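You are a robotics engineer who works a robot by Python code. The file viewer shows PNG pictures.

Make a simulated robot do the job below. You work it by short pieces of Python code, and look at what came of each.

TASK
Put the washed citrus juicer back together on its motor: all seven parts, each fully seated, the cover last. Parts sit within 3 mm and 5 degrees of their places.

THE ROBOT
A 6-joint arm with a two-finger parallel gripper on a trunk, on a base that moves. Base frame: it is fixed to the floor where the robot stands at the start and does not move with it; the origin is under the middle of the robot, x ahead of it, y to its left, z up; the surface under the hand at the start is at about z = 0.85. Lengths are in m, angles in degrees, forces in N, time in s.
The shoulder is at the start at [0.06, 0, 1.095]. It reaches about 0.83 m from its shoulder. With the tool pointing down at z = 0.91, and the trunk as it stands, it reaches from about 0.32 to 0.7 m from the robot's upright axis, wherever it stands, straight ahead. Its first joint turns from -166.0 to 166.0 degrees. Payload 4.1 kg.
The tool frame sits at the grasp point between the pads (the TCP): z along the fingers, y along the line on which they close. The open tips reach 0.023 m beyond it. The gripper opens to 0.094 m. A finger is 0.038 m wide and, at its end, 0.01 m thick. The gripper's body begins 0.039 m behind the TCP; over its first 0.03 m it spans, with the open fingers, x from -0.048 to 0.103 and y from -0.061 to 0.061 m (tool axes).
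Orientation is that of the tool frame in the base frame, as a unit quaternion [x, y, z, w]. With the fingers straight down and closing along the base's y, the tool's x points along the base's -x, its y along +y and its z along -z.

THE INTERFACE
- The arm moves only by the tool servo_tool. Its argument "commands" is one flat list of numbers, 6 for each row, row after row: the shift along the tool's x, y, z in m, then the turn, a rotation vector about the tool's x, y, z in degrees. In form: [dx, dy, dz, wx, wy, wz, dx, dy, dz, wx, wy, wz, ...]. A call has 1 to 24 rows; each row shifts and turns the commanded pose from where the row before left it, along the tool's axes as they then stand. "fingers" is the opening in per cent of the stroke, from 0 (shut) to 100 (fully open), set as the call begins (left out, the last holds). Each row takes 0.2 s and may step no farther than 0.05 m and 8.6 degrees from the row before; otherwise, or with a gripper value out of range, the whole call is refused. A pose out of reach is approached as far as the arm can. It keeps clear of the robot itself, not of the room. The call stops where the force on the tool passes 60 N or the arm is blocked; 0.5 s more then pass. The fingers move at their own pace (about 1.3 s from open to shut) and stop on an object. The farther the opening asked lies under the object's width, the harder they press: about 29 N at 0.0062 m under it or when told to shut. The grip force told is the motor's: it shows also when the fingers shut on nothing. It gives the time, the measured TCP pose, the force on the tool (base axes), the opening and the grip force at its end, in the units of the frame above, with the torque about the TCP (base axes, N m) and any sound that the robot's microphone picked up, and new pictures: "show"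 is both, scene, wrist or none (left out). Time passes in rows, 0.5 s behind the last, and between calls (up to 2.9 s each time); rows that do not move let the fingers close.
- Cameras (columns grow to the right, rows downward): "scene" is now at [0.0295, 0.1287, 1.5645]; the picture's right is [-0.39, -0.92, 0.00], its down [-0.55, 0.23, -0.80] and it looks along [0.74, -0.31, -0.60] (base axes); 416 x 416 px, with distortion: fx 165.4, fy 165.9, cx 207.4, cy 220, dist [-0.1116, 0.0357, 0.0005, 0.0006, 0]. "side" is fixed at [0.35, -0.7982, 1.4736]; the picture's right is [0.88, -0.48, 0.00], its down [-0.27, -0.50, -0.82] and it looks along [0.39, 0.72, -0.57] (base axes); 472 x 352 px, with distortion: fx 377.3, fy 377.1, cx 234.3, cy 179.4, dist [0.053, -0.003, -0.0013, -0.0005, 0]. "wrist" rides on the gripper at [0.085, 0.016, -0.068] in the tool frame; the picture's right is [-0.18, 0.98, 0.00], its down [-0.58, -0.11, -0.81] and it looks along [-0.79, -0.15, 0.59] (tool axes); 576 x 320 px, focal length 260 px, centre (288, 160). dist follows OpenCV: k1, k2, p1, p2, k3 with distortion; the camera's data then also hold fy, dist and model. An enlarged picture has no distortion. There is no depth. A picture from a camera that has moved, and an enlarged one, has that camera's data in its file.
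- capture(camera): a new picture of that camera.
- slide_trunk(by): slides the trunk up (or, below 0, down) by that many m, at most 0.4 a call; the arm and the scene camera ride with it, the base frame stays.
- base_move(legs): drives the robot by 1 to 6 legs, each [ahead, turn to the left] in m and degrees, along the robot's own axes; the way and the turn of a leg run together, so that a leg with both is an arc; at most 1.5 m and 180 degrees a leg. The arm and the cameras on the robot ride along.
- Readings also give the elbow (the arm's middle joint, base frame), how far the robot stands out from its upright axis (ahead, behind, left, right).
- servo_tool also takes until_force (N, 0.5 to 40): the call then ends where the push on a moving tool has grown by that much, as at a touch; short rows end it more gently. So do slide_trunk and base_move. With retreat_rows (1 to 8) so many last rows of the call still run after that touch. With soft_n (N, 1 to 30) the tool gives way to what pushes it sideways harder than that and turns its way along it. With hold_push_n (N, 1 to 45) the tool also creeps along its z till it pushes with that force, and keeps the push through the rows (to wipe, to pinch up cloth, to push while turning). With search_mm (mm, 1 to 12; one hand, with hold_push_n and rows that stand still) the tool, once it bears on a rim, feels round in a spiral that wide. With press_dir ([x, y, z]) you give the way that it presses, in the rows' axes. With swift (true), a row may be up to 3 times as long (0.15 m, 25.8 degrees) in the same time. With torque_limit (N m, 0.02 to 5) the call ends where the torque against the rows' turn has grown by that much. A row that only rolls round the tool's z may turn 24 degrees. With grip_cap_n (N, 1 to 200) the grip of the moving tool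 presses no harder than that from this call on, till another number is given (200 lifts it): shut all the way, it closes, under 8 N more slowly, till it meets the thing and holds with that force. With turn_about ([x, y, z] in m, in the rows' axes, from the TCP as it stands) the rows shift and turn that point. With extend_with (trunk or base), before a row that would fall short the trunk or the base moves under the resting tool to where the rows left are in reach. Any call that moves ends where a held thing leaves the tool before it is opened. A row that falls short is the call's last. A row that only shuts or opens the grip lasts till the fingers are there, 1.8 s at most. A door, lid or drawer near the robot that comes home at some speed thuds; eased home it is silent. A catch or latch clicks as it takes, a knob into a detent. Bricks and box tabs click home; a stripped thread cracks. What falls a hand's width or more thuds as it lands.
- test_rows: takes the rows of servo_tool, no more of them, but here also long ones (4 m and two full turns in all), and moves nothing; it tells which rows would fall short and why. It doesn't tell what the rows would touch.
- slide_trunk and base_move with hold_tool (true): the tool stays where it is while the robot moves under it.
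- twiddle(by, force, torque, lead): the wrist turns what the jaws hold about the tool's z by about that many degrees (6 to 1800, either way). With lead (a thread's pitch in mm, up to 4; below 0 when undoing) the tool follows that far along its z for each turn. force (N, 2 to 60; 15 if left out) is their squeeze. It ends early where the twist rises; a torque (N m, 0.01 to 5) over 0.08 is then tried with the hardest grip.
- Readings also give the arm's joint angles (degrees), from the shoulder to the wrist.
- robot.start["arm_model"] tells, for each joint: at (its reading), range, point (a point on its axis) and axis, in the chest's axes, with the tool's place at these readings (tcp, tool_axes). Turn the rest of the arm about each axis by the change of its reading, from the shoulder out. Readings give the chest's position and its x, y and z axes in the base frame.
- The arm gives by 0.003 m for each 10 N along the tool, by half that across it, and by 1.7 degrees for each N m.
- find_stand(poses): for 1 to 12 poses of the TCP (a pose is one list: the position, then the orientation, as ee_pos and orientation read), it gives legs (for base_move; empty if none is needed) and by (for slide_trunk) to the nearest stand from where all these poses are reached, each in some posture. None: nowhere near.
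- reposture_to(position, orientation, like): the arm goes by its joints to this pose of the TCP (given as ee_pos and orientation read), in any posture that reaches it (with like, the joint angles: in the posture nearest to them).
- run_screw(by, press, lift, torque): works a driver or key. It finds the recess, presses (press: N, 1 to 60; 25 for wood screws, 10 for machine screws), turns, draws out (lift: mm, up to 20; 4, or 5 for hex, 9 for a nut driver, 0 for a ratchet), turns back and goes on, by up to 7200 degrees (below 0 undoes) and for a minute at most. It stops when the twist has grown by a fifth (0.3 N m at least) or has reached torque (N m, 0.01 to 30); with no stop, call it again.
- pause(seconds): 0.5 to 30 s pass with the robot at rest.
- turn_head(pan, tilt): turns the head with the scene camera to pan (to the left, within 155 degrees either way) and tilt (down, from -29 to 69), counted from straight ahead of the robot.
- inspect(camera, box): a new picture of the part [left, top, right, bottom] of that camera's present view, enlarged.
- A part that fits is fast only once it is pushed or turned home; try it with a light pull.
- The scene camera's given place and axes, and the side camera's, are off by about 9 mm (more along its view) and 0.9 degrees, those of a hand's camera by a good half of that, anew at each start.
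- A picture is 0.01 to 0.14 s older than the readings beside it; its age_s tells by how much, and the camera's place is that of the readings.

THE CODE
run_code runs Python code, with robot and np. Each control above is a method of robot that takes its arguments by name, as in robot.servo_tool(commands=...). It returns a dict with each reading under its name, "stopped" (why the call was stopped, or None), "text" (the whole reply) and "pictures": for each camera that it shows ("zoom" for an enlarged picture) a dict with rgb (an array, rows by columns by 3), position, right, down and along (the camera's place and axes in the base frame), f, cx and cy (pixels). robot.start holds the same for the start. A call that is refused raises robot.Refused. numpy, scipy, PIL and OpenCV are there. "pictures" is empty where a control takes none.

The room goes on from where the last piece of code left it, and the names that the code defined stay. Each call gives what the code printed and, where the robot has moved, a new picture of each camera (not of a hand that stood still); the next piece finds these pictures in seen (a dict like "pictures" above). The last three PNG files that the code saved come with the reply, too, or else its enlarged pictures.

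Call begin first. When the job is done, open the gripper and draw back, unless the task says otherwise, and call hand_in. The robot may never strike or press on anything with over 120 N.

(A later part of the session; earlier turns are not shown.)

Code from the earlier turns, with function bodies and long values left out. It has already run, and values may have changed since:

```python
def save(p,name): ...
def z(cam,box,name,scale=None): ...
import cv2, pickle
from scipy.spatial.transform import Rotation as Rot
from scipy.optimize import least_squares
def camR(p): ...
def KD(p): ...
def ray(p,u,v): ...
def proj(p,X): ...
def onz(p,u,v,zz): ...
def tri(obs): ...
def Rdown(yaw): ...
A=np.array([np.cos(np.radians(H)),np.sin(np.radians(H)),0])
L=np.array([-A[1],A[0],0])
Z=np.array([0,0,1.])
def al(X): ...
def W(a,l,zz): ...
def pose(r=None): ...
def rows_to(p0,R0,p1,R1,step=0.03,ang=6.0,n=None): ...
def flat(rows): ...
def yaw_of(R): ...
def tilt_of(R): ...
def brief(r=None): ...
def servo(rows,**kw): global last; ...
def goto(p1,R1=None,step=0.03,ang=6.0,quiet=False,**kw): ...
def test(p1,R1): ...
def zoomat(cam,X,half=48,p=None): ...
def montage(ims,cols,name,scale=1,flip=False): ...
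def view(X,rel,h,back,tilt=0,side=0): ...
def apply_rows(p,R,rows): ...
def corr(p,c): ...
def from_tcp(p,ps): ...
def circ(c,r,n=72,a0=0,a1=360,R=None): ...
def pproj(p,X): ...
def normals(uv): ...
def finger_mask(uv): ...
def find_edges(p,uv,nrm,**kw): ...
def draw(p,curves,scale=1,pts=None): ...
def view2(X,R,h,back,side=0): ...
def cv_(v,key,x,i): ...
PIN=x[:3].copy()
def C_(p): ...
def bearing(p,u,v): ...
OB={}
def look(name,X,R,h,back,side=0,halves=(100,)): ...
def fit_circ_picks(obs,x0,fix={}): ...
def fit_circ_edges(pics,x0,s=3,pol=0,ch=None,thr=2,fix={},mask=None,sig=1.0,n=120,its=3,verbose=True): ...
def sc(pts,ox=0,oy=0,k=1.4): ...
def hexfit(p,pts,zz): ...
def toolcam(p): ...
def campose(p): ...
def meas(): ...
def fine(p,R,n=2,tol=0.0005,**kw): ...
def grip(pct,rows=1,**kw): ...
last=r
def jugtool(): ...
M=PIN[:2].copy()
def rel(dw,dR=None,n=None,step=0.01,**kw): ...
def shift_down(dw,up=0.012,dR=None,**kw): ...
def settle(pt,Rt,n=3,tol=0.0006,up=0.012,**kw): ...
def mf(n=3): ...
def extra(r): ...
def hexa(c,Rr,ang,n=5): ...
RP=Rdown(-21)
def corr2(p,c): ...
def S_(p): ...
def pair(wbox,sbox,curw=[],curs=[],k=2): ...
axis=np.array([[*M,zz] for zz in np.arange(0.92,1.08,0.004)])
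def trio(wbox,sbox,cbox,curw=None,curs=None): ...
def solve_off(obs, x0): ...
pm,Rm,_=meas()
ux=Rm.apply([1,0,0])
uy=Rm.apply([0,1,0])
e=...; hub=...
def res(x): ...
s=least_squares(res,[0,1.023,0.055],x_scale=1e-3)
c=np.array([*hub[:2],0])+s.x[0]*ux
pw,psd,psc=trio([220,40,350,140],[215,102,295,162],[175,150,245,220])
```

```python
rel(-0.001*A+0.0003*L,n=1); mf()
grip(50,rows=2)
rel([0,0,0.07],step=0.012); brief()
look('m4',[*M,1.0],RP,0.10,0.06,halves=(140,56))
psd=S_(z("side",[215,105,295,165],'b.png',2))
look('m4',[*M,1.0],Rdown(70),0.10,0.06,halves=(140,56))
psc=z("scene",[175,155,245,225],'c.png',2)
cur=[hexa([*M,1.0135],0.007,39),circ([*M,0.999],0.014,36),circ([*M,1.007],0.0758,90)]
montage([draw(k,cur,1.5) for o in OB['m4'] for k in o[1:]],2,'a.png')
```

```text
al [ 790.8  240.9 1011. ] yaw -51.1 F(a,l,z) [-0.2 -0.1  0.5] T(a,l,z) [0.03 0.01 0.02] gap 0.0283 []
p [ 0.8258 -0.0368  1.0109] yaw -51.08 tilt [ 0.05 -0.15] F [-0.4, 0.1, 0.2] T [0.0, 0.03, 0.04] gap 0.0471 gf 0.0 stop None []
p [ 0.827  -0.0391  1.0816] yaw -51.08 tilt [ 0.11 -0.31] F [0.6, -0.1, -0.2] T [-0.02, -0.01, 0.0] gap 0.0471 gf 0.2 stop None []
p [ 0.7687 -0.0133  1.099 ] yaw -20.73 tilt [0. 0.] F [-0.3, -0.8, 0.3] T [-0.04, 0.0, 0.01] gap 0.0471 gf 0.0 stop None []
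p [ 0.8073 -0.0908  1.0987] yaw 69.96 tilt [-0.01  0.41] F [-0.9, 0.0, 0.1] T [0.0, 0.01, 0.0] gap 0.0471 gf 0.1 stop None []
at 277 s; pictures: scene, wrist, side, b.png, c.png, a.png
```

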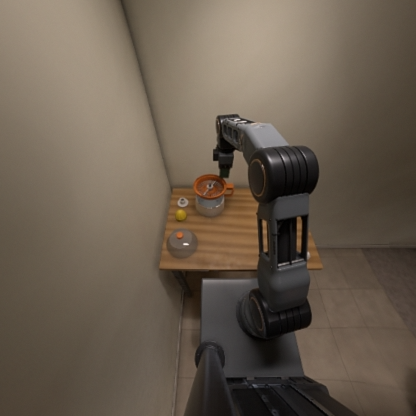

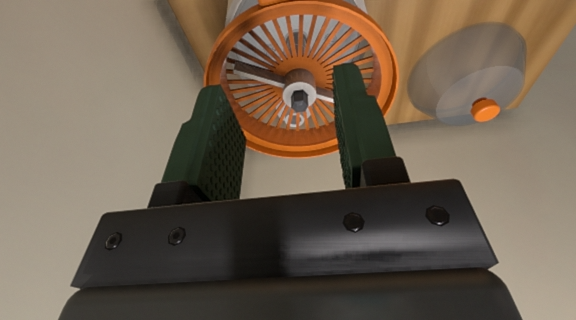

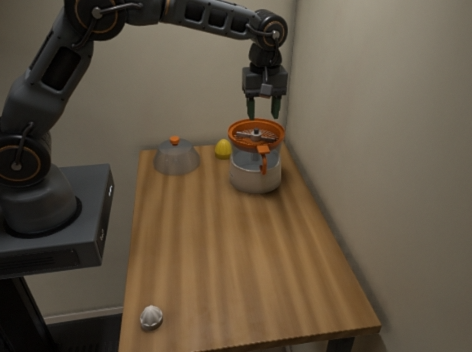

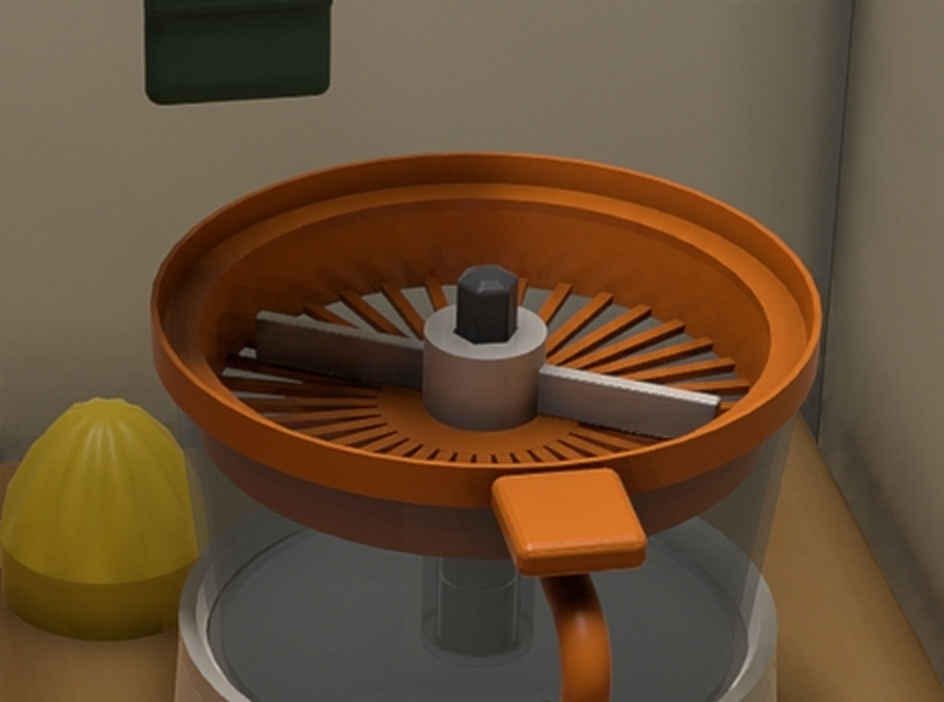

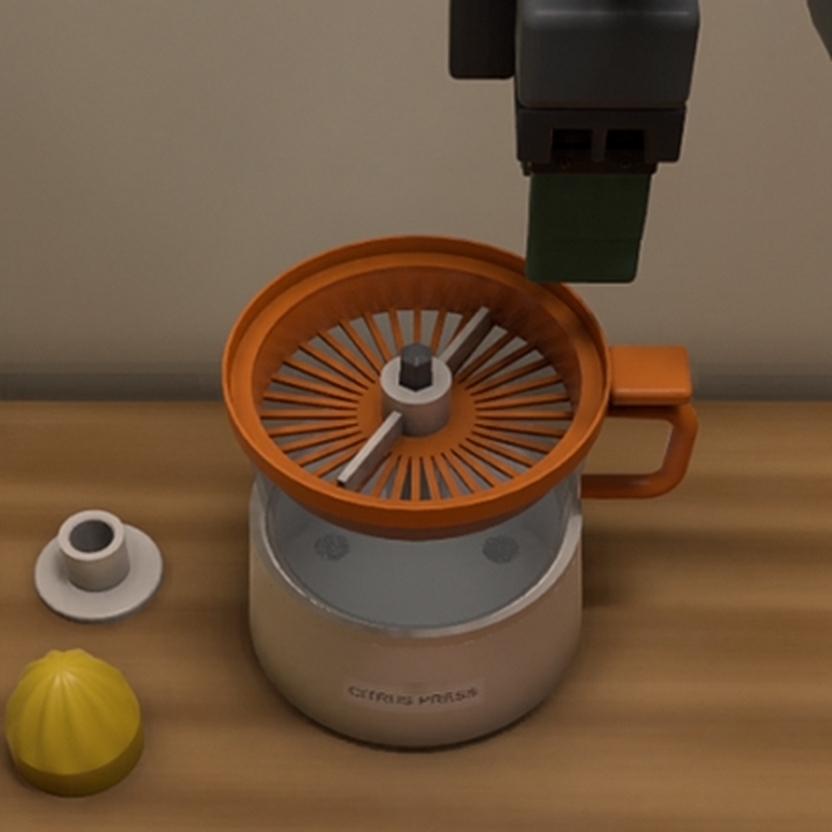

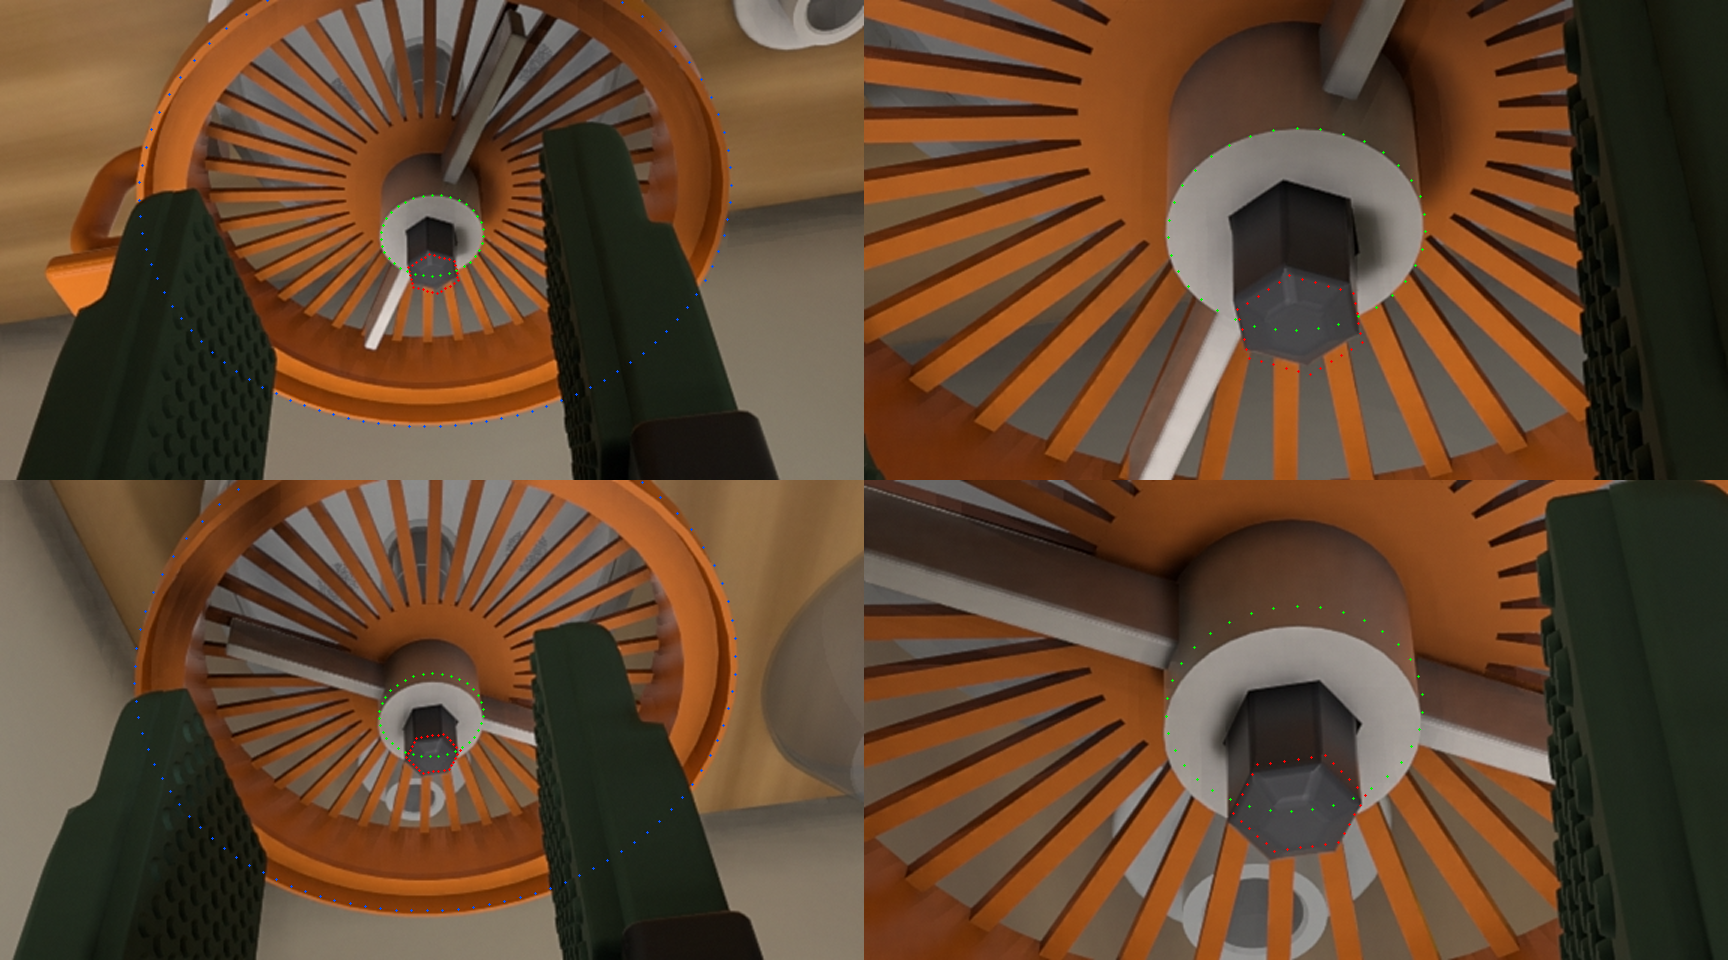

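```python
SCC=np.array([0.4157,-0.3372]); RSC=Rdown(-100)
goto([0.68,-0.2,1.10],Rdown(-10),fingers=66,quiet=True)
goto([0.48,-0.32,1.05],RSC,step=0.025,quiet=True)
goto([*SCC,0.965]+RSC.apply([0.02,0,0]),RSC,step=0.02)
servo([[0]*6]*2)
f=C_(robot.capture(camera='wrist')['pictures']['wrist'])
zz=C_(zoomat('wrist',[*SCC,0.872],64,f))
montage([draw(zz,[circ([*SCC,0.8663],0.020,48),circ([*SCC,0.850],0.020,48),circ([*SCC,0.8914],0.001,6)],2)],1,'a.png')
```

```text
p [ 0.419  -0.3188  0.9661] yaw -99.82 tilt [-0.34 -0.13] F [-0.7, -0.9, -0.5] T [-0.01, 0.02, 0.01] gap 0.0622 gf 0.1 stop None []
at 286 s; pictures: scene, wrist, side, a.png
```

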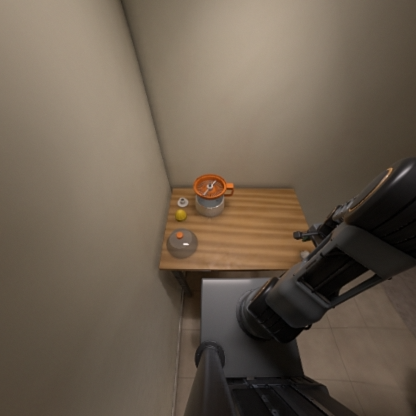

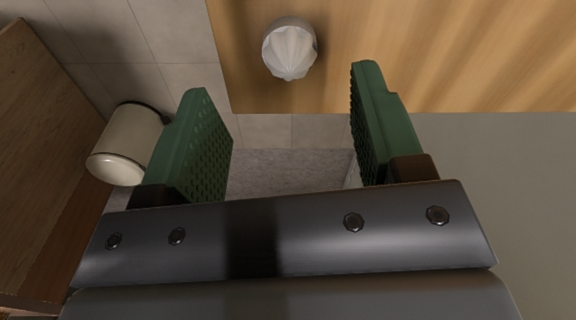

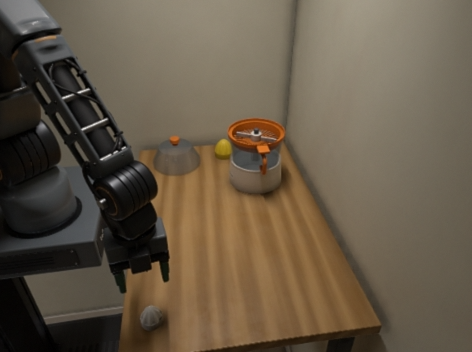

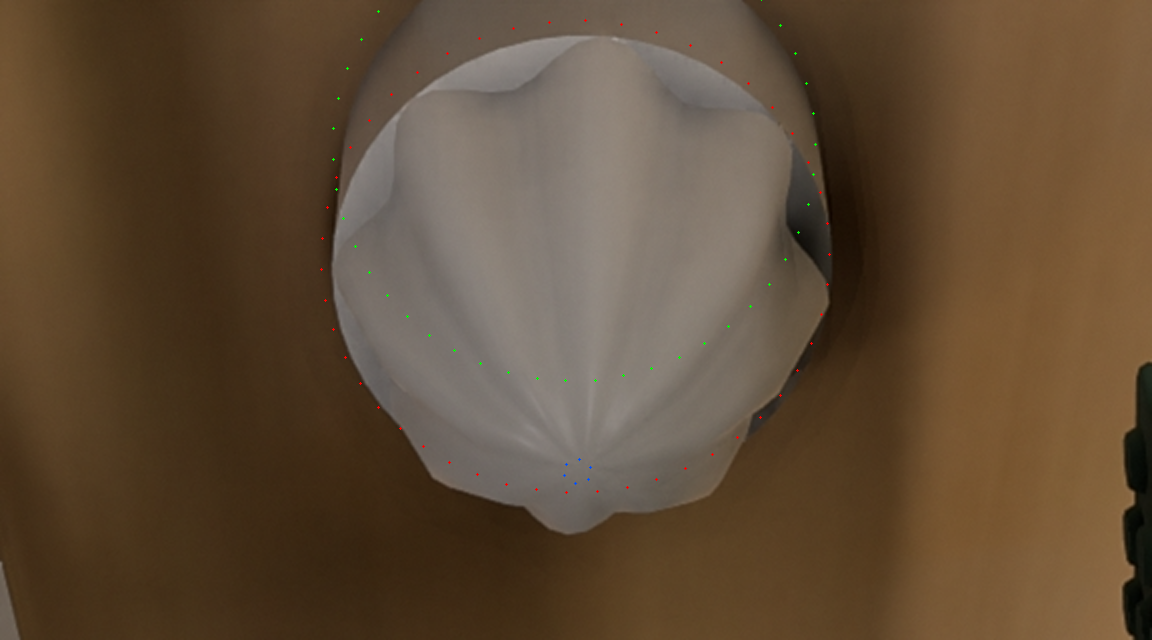

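```python
c,e=fit_circ_picks([(zz,sc([(332,268),(831,260),(590,36),(420,92),(765,110),(350,360)],k=2))],[*SCC,0.866,0.02],fix={2:0.866}); print(c,e)
SCC=c[:2]
goto([*SCC,0.935],RSC,step=0.01,until_force=5)
f=settle([*SCC,0.915],RSC,n=1,until_force=5)
pm=meas()[0]
rel([0,0,0.8765-pm[2]],step=0.005,until_force=4); print(extra(last)); brief()
h=meas()[0][2]
pt=toolcam(robot.inspect(camera='wrist',box=[190,50,370,170])['pictures']['zoom'])
montage([draw(pt,[circ([0,0,h-0.866],0.0196,48),circ([0,0,h-0.850],0.0196,48),circ([0,0,h-0.8914],0.001,6)],2)],1,'a.png')
z("side",[105,270,195,340],'b.png',2)
```

```text
[ 0.4157 -0.3384  0.866   0.0198] [-0.1 -0.   0.  -0.  -0.   0.1]
p [ 0.4168 -0.339   0.9344] yaw -99.82 tilt [0.01 0.16] F [-0.4, 0.9, 0.6] T [0.04, 0.01, 0.0] gap 0.0622 gf 0.1 stop None []
 settle err al [ 0.6  0.9 20.3] deg [0.1  0.07 0.18]
 settle err al [-1.6 -0.5 -1.1] deg [0.14 0.19 0.19]
[]
p [ 0.4153 -0.3386  0.8761] yaw -99.82 tilt [-0.15  0.18] F [1.2, 0.7, -0.9] T [-0.02, 0.01, 0.01] gap 0.0622 gf 0.0 stop None []
at 293 s; pictures: scene, wrist, side, a.png, b.png
```

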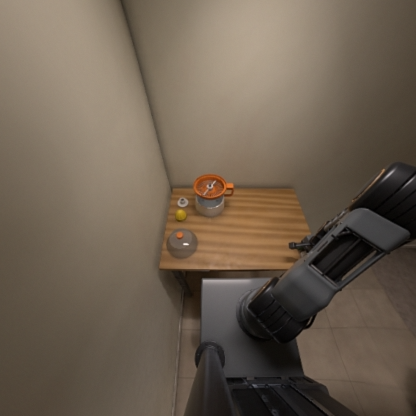

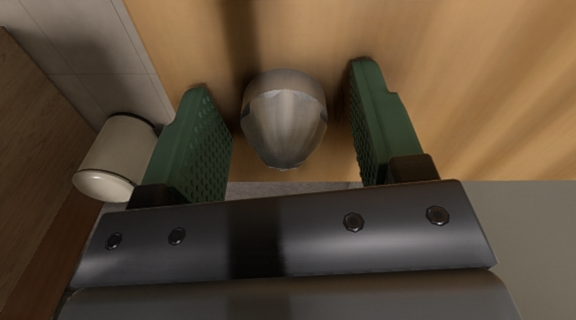

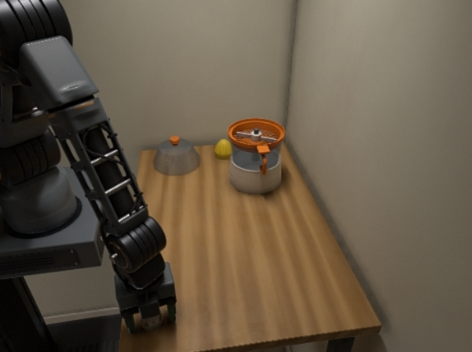

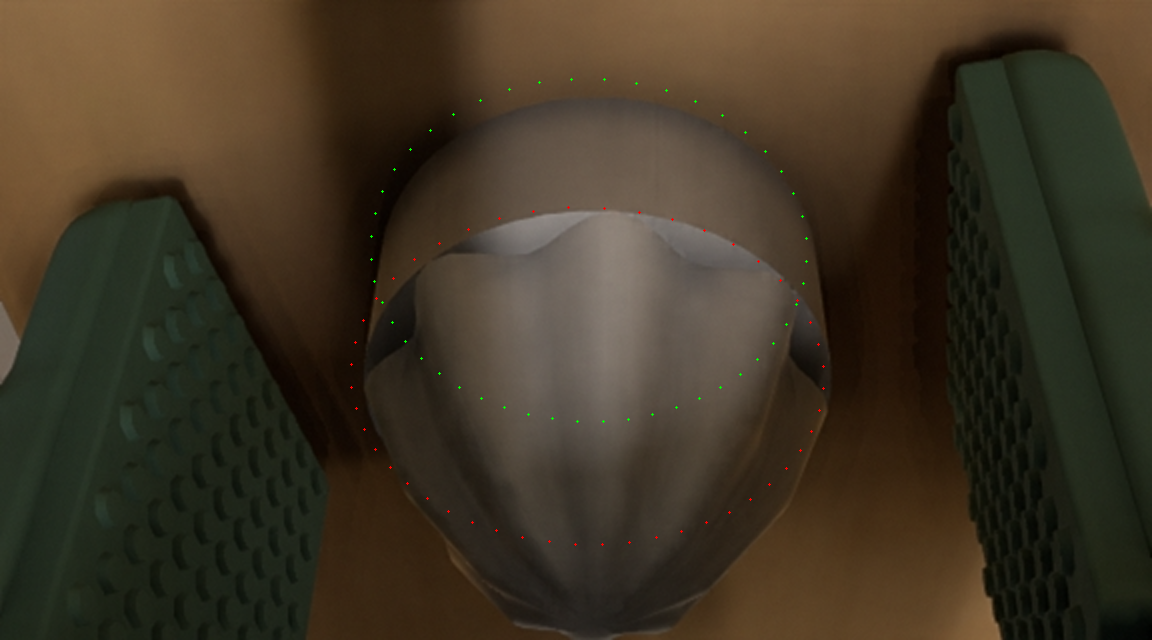

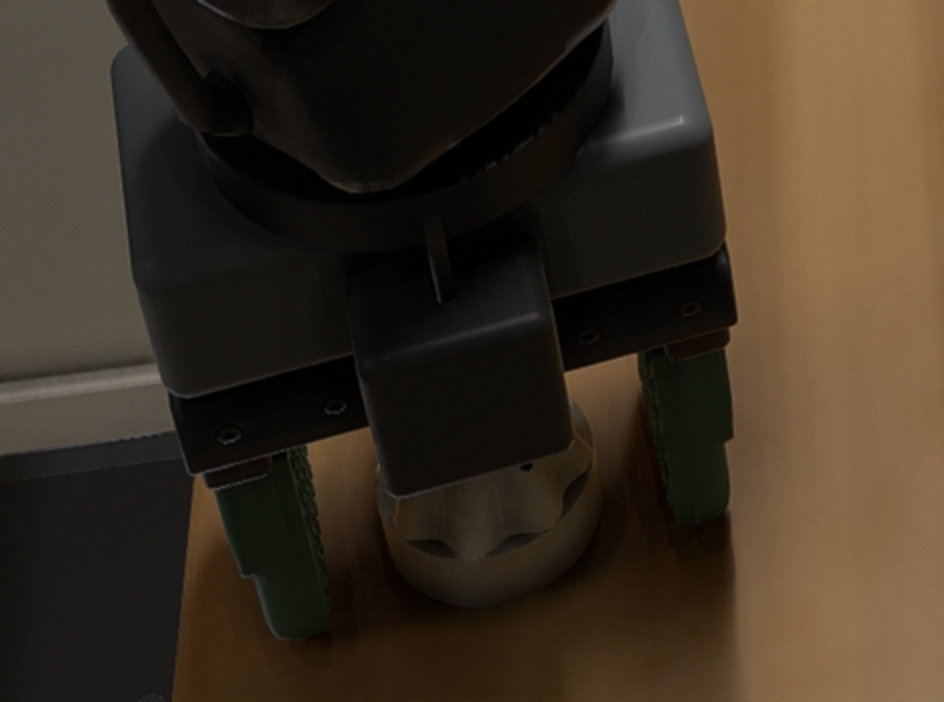

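```python
grip(0,rows=1,grip_cap_n=22); mf()
hg=meas()[0][2]; print('hg',hg)
pt0=toolcam(robot.inspect(camera='wrist',box=[190,50,370,180])['pictures']['zoom'])
rel([0,0,0.03],step=0.006); mf()
goto([0.47,-0.36,1.05],RSC,step=0.025,quiet=True)
goto([0.49,-0.36,1.15],Rdown(-70),step=0.025)
pt=toolcam(robot.inspect(camera='wrist',box=[190,50,370,180])['pictures']['zoom'])
cur=[circ([0,0,hg-0.864],0.0194,48),circ([0,0,hg-0.850],0.0194,48),circ([0,0,hg-0.8914],0.001,6)]
montage([draw(pt0,cur,1.5),draw(pt,cur,1.5)],2,'a.png')
RI=Rdown(-72)*Rot.from_euler('y',-85,degrees=True); print(RI.apply([0,0,1]))
for P in ([0.50,-0.42,1.18],[0.48,-0.42,1.15],[0.52,-0.45,1.2]):
    print(P,test(P,RI),proj(S_(seen['side']),np.array(P)))
```

```text
p [ 0.4154 -0.3387  0.8762] yaw -99.82 tilt [-0.15  0.18] F [0.5, -1.0, 0.5] T [0.0, -0.02, 0.01] gap 0.0409 gf 19.8 stop None []
  al [ 504.6 -180.6  876.2] yaw -99.8 F(a,l,z) [-0.   0.2  0.3] T(a,l,z) [-0.02  0.02  0.03] gap 0.0409 []
hg 0.8766481738253076
  al [ 503.5 -179.8  905.9] yaw -99.8 F(a,l,z) [-0.   0.1 -0.2] T(a,l,z) [ 0.02 -0.    0.02] gap 0.0409 []
p [ 0.4902 -0.3625  1.1507] yaw -69.96 tilt [0.07 0.09] F [0.0, -0.4, 0.7] T [0.06, -0.02, 0.0] gap 0.0409 gf 19.9 stop None []
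[ 0.3078 -0.9474 -0.0872]
[0.5, -0.42, 1.18] every row is in reach [[203.1269 190.4995]]
[0.48, -0.42, 1.15] every row is in reach [[190.6683 212.5288]]
[0.52, -0.45, 1.2] every row is in reach [[226.8656 185.7505]]
at 300 s; pictures: scene, wrist, side, a.png
```

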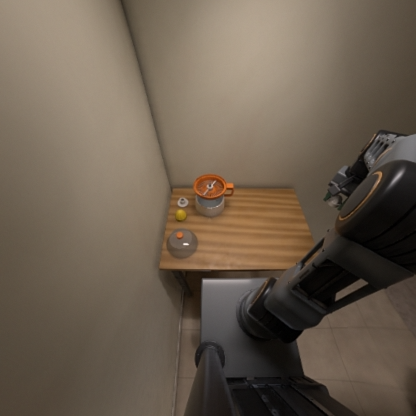

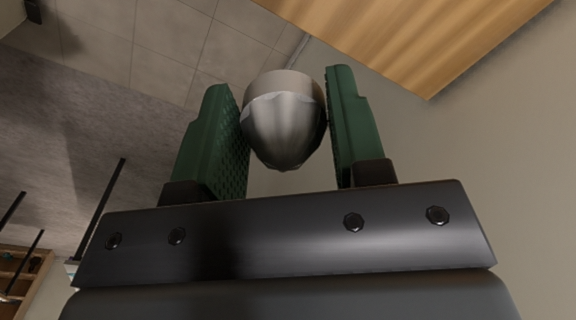

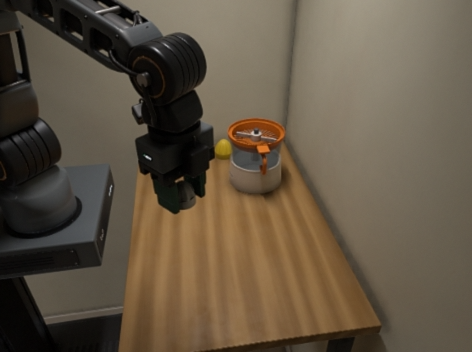

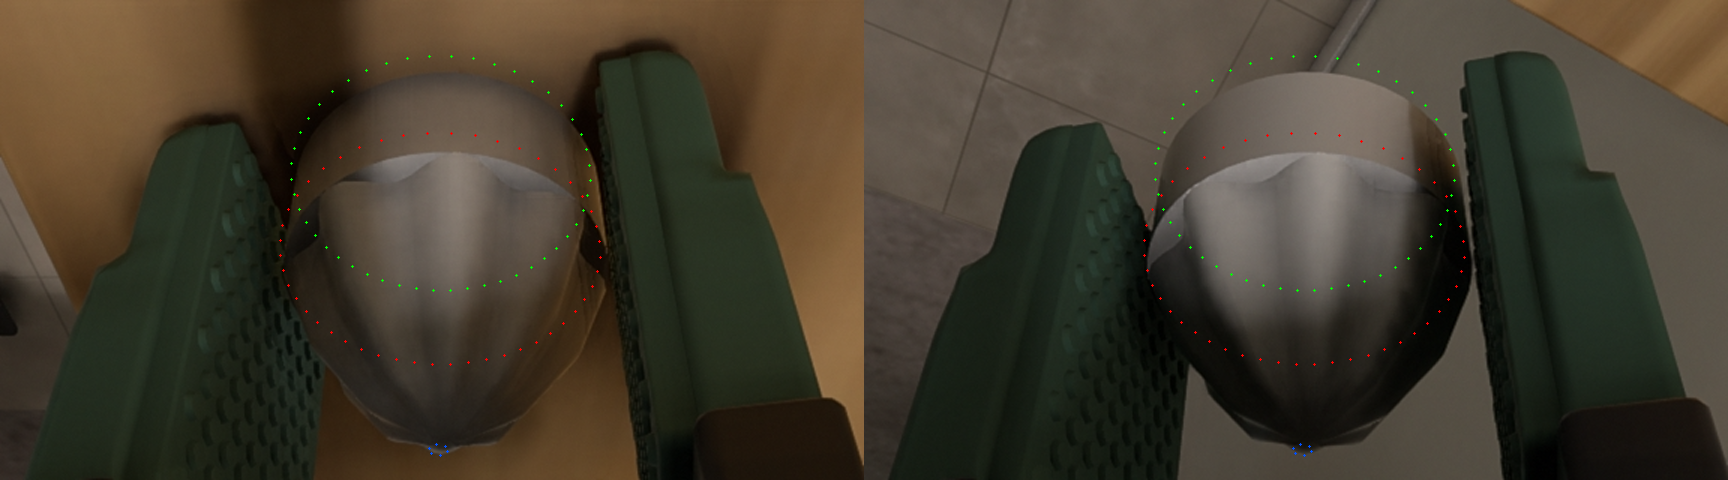

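```python
SH=np.array([0.2285,0.0022])+0.06*A[:2]
def inplane(b,r_,zz): return np.array([*(SH+r_*np.array([np.cos(np.radians(b)),np.sin(np.radians(b))])),zz])
goto(inplane(-70,0.40,1.15),Rdown(-70),step=0.02)
RI=Rdown(-70)*Rot.from_euler('y',-95,degrees=True); PI_=inplane(-70,0.48,1.2)
print(test(PI_,RI))
goto(PI_,RI,step=0.02,ang=5); print(last['joint angles'])
pm,Rm,_=meas()
pu=S_(zoomat('side',pm+Rm.apply([0,0,0.026]),40,S_(robot.capture(camera='side')['pictures']['side'])))
montage([pu],1,'a.png',2)
```

```text
p [ 0.4235 -0.3952  1.1516] yaw -70.05 tilt [-0.03  0.16] F [0.2, 0.4, -0.5] T [0.0, 0.0, -0.03] gap 0.0409 gf 19.9 stop None []
every row is in reach
p [ 0.4482 -0.4665  1.1989] yaw 110.33 tilt [ 19.57 -53.61] F [1.2, -0.5, -0.7] T [0.03, -0.01, 0.0] gap 0.0409 gf 20.1 stop None []
[50.5, 2.0, 0.0, 135.3, -0.1, -52.4, 0.1]
at 306 s; pictures: scene, wrist, side, a.png
```

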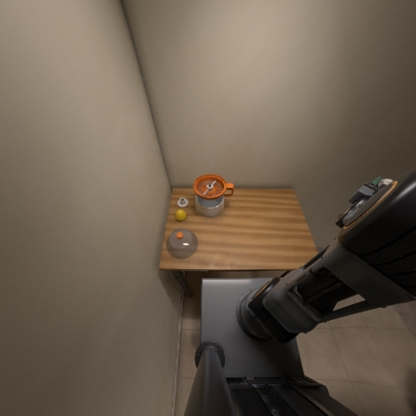

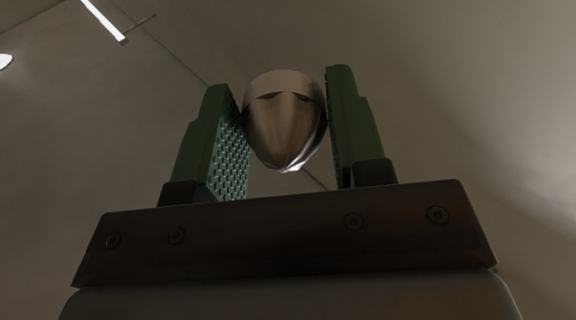

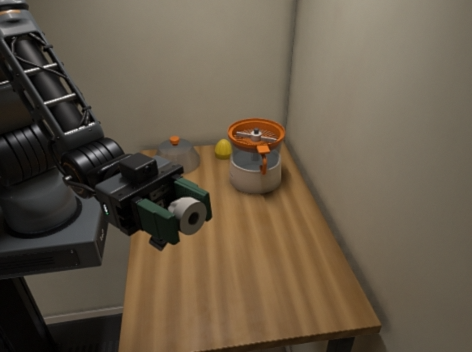

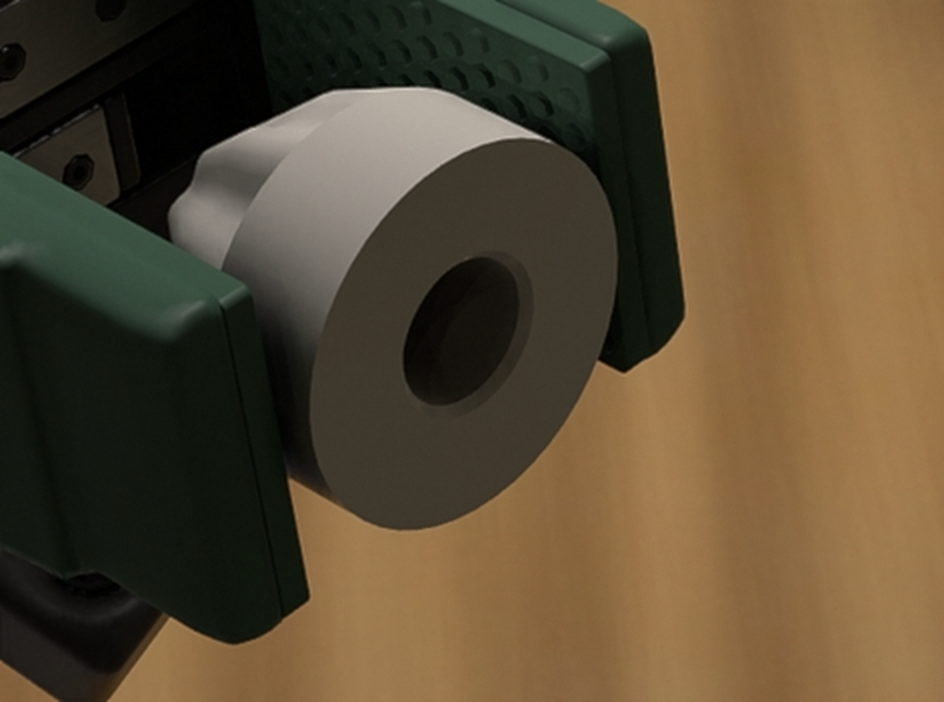

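```python
def enh(p,box,k=5,lo=0,hi=70):
    im=np.asarray(p['rgb'],float)[box[1]:box[3],box[0]:box[2]]
    im=np.clip((im-lo)/(hi-lo),0,1)**0.8*255
    return cv2.resize(im.astype(np.uint8),None,fx=k,fy=k,interpolation=cv2.INTER_CUBIC)
e1=enh(pu,[185,115,285,220],6,10,70)
RI2=Rot.from_euler('z',-28,degrees=True)*Rdown(-70)*Rot.from_euler('y',-115,degrees=True)
wr=PI_-RI.apply([0,0,0.177]); PI2=wr+RI2.apply([0,0,0.177])
print(PI2,test(PI2,RI2))
goto(PI2,RI2,step=0.015,ang=4); print(last['joint angles'])
pm,Rm,_=meas()
pu2=S_(zoomat('side',pm+Rm.apply([0,0,0.026]),40,S_(robot.capture(camera='side')['pictures']['side'])))
montage([e1,enh(pu2,[176,116,296,236],5,10,110)],2,'a.png'); montage([pu2],1,'b.png',2)
```

```text
[ 0.3666 -0.462   1.2594] every row is in reach
p [ 0.3684 -0.4622  1.2608] yaw 81.34 tilt [ -7.21 -51.44] F [-0.4, 0.2, -0.3] T [0.01, -0.02, -0.01] gap 0.0409 gf 19.9 stop None []
[50.1, 1.9, 0.0, 134.9, 26.2, -76.1, -19.8]
at 308 s; pictures: scene, wrist, side, a.png, b.png
```

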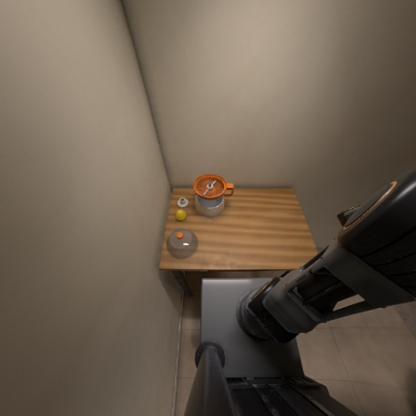

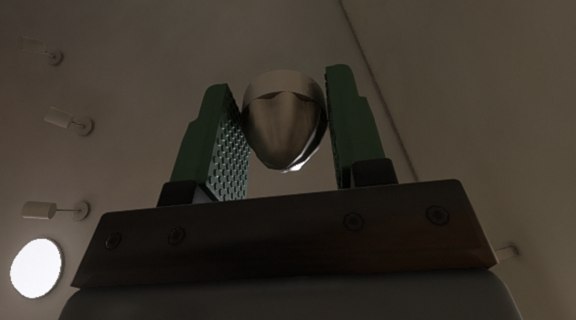

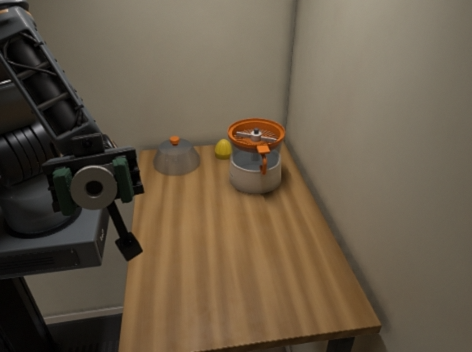

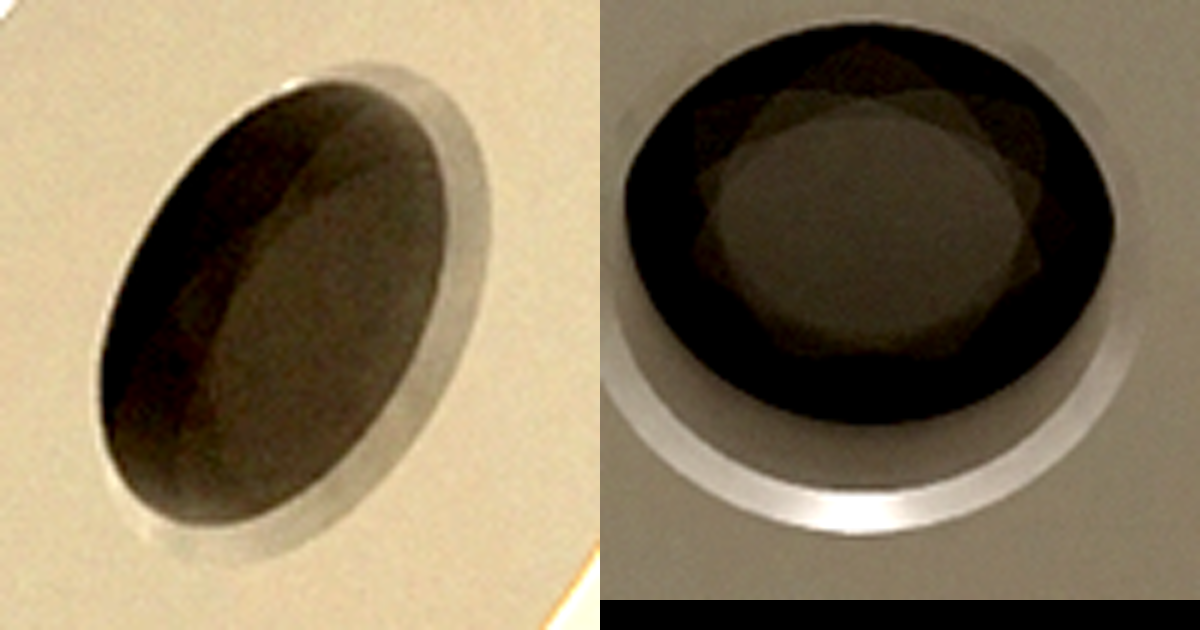

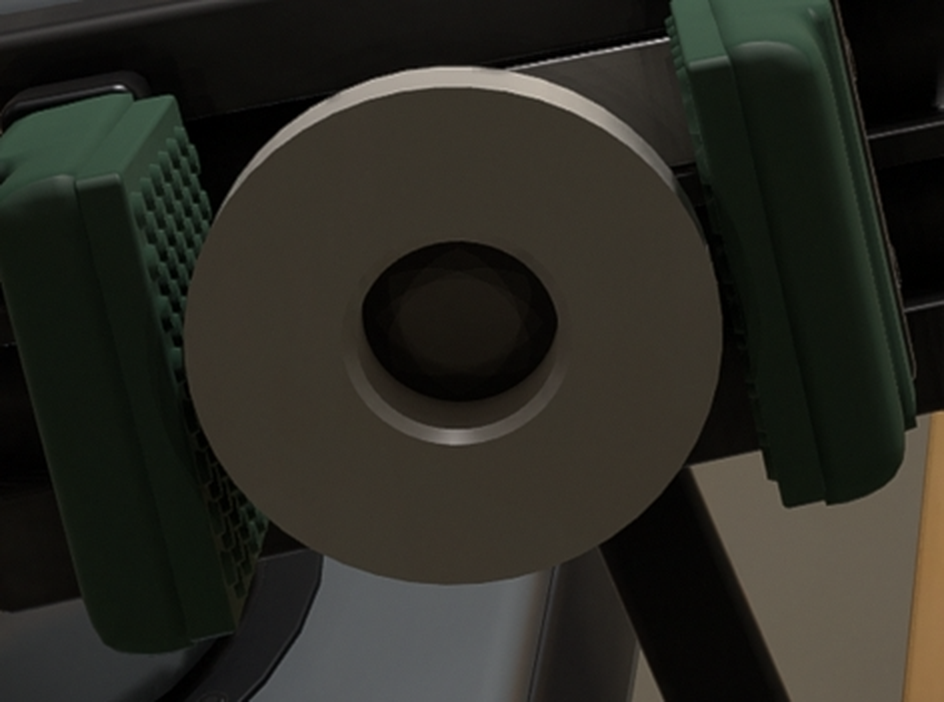

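```python
goto(PI_,RI,step=0.015,ang=4,quiet=True)
goto(inplane(-70,0.40,1.15),Rdown(-70),step=0.02,ang=5); print(last['joint angles'])
RC=Rdown(20)
off=np.array([-0.0021,0.0003,0])
GC=np.array([*M,0])-RC.apply(off)-0.0003*A
goto([GC[0],GC[1],1.11],RC,step=0.025)
f=settle([GC[0],GC[1],1.049],RC,n=2)
pm,Rm,_=meas(); cb=pm+Rm.apply(off+[0,0,hg-0.850])
cur=[axis,circ([*M,cb[2]],0.0196,60),circ([*M,1.0],0.014,36)]
pw,psd,psc=trio([190,20,370,140],[215,92,295,152],[175,150,245,220],cur,cur)
print(al(cb)*1000)
```

```text
p [ 0.4258 -0.397   1.1508] yaw -70.05 tilt [ 0.09 -0.07] F [-0.3, 0.2, -0.6] T [0.01, 0.0, 0.03] gap 0.0409 gf 19.6 stop None []
[50.2, 6.5, 0.0, 102.1, 0.0, 71.2, 0.2]
p [ 0.8234 -0.0354  1.1066] yaw 19.92 tilt [-0.13  0.09] F [-0.8, -0.2, 0.3] T [0.03, 0.04, 0.0] gap 0.0409 gf 19.8 stop None []
 settle err al [-0.6 -0.3 57.7] deg [ 0.08  0.31 -0.08]
 settle err al [0.5 1.2 0.6] deg [ 0.12  0.31 -0.15]
 settle err al [-1.7 -0.5 -0.3] deg [ 0.19  0.38 -0.15]
[ 788.1294  241.9978 1022.0646]
at 324 s; pictures: scene, wrist, side, a.png, b.png, c.png
```

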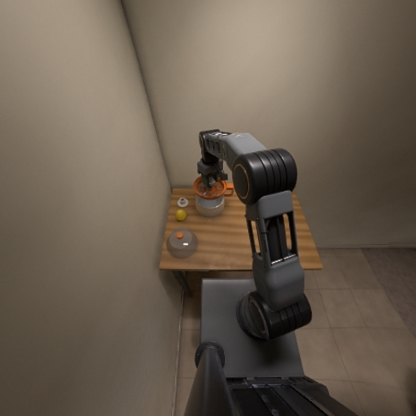

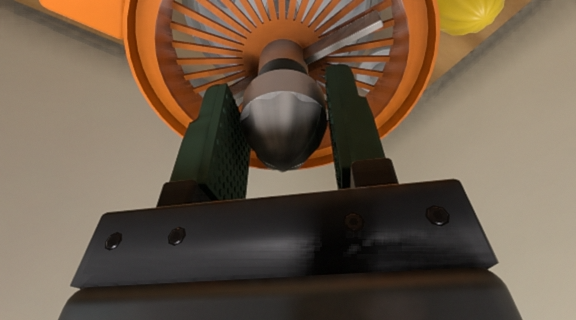

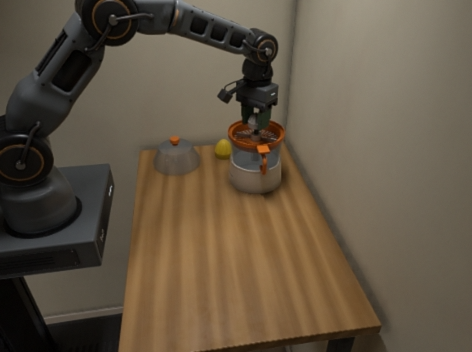

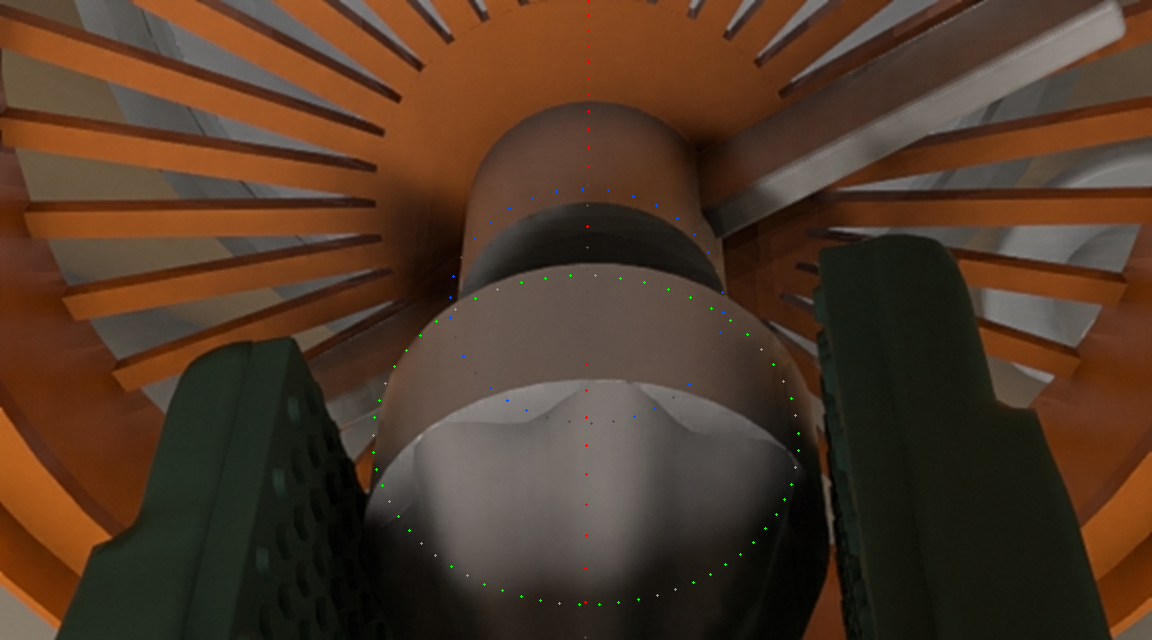

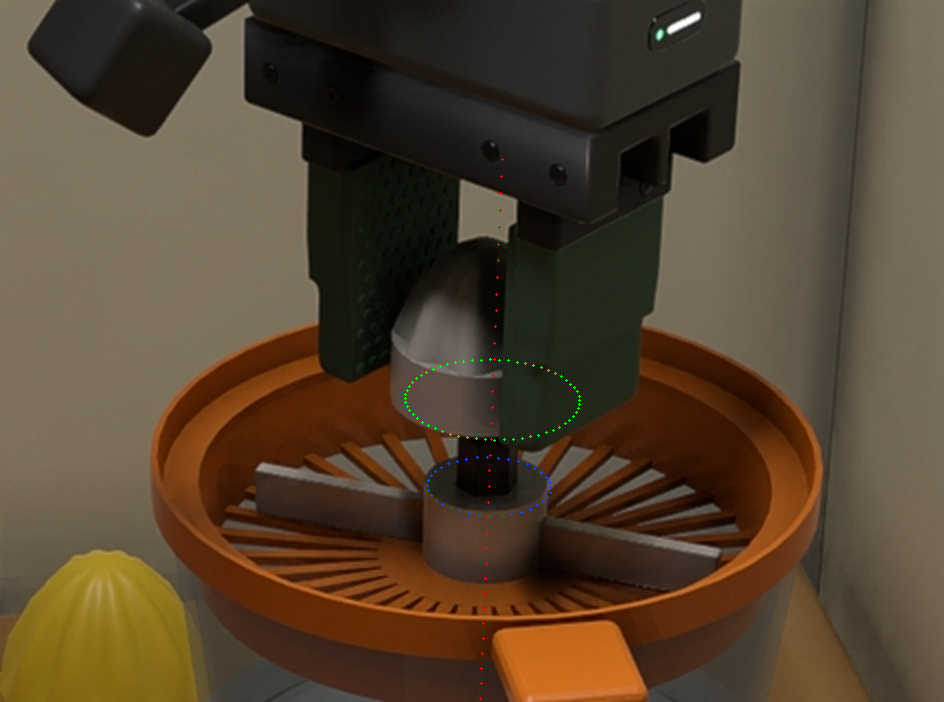

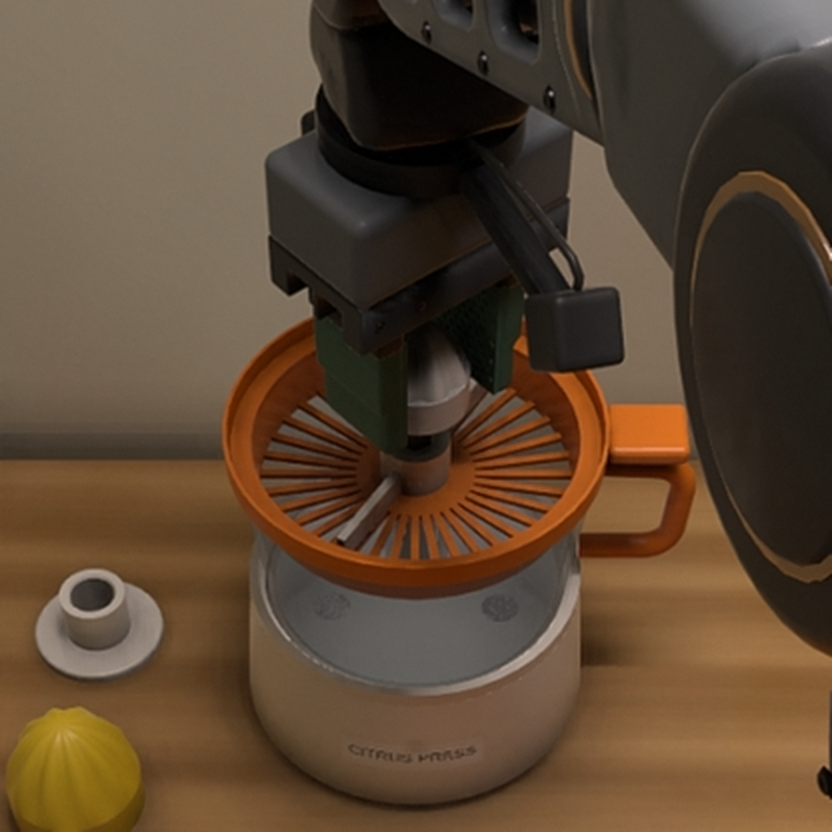

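```python
shift_down(0.0017*A+0.0005*L+[0,0,-0.004],up=0.010); mf()
pm,Rm,_=meas(); cb=pm+Rm.apply(off+[0,0,hg-0.850])
cur=[axis,circ([*M,cb[2]],0.0196,60),circ([*M,1.0],0.014,36)]
pw,psd,psc=trio([190,20,370,140],[215,92,295,152],[175,150,245,220],cur,cur)
print(al(cb)*1000)
```

```text
al [ 787.8  239.5 1045. ] yaw 19.9 F(a,l,z) [-0.   0.1  0. ] T(a,l,z) [ 0.02 -0.02  0.01] gap 0.0409 []
[ 788.9383  241.73   1018.9318]
at 326 s; pictures: scene, wrist, side, a.png, b.png, c.png
```

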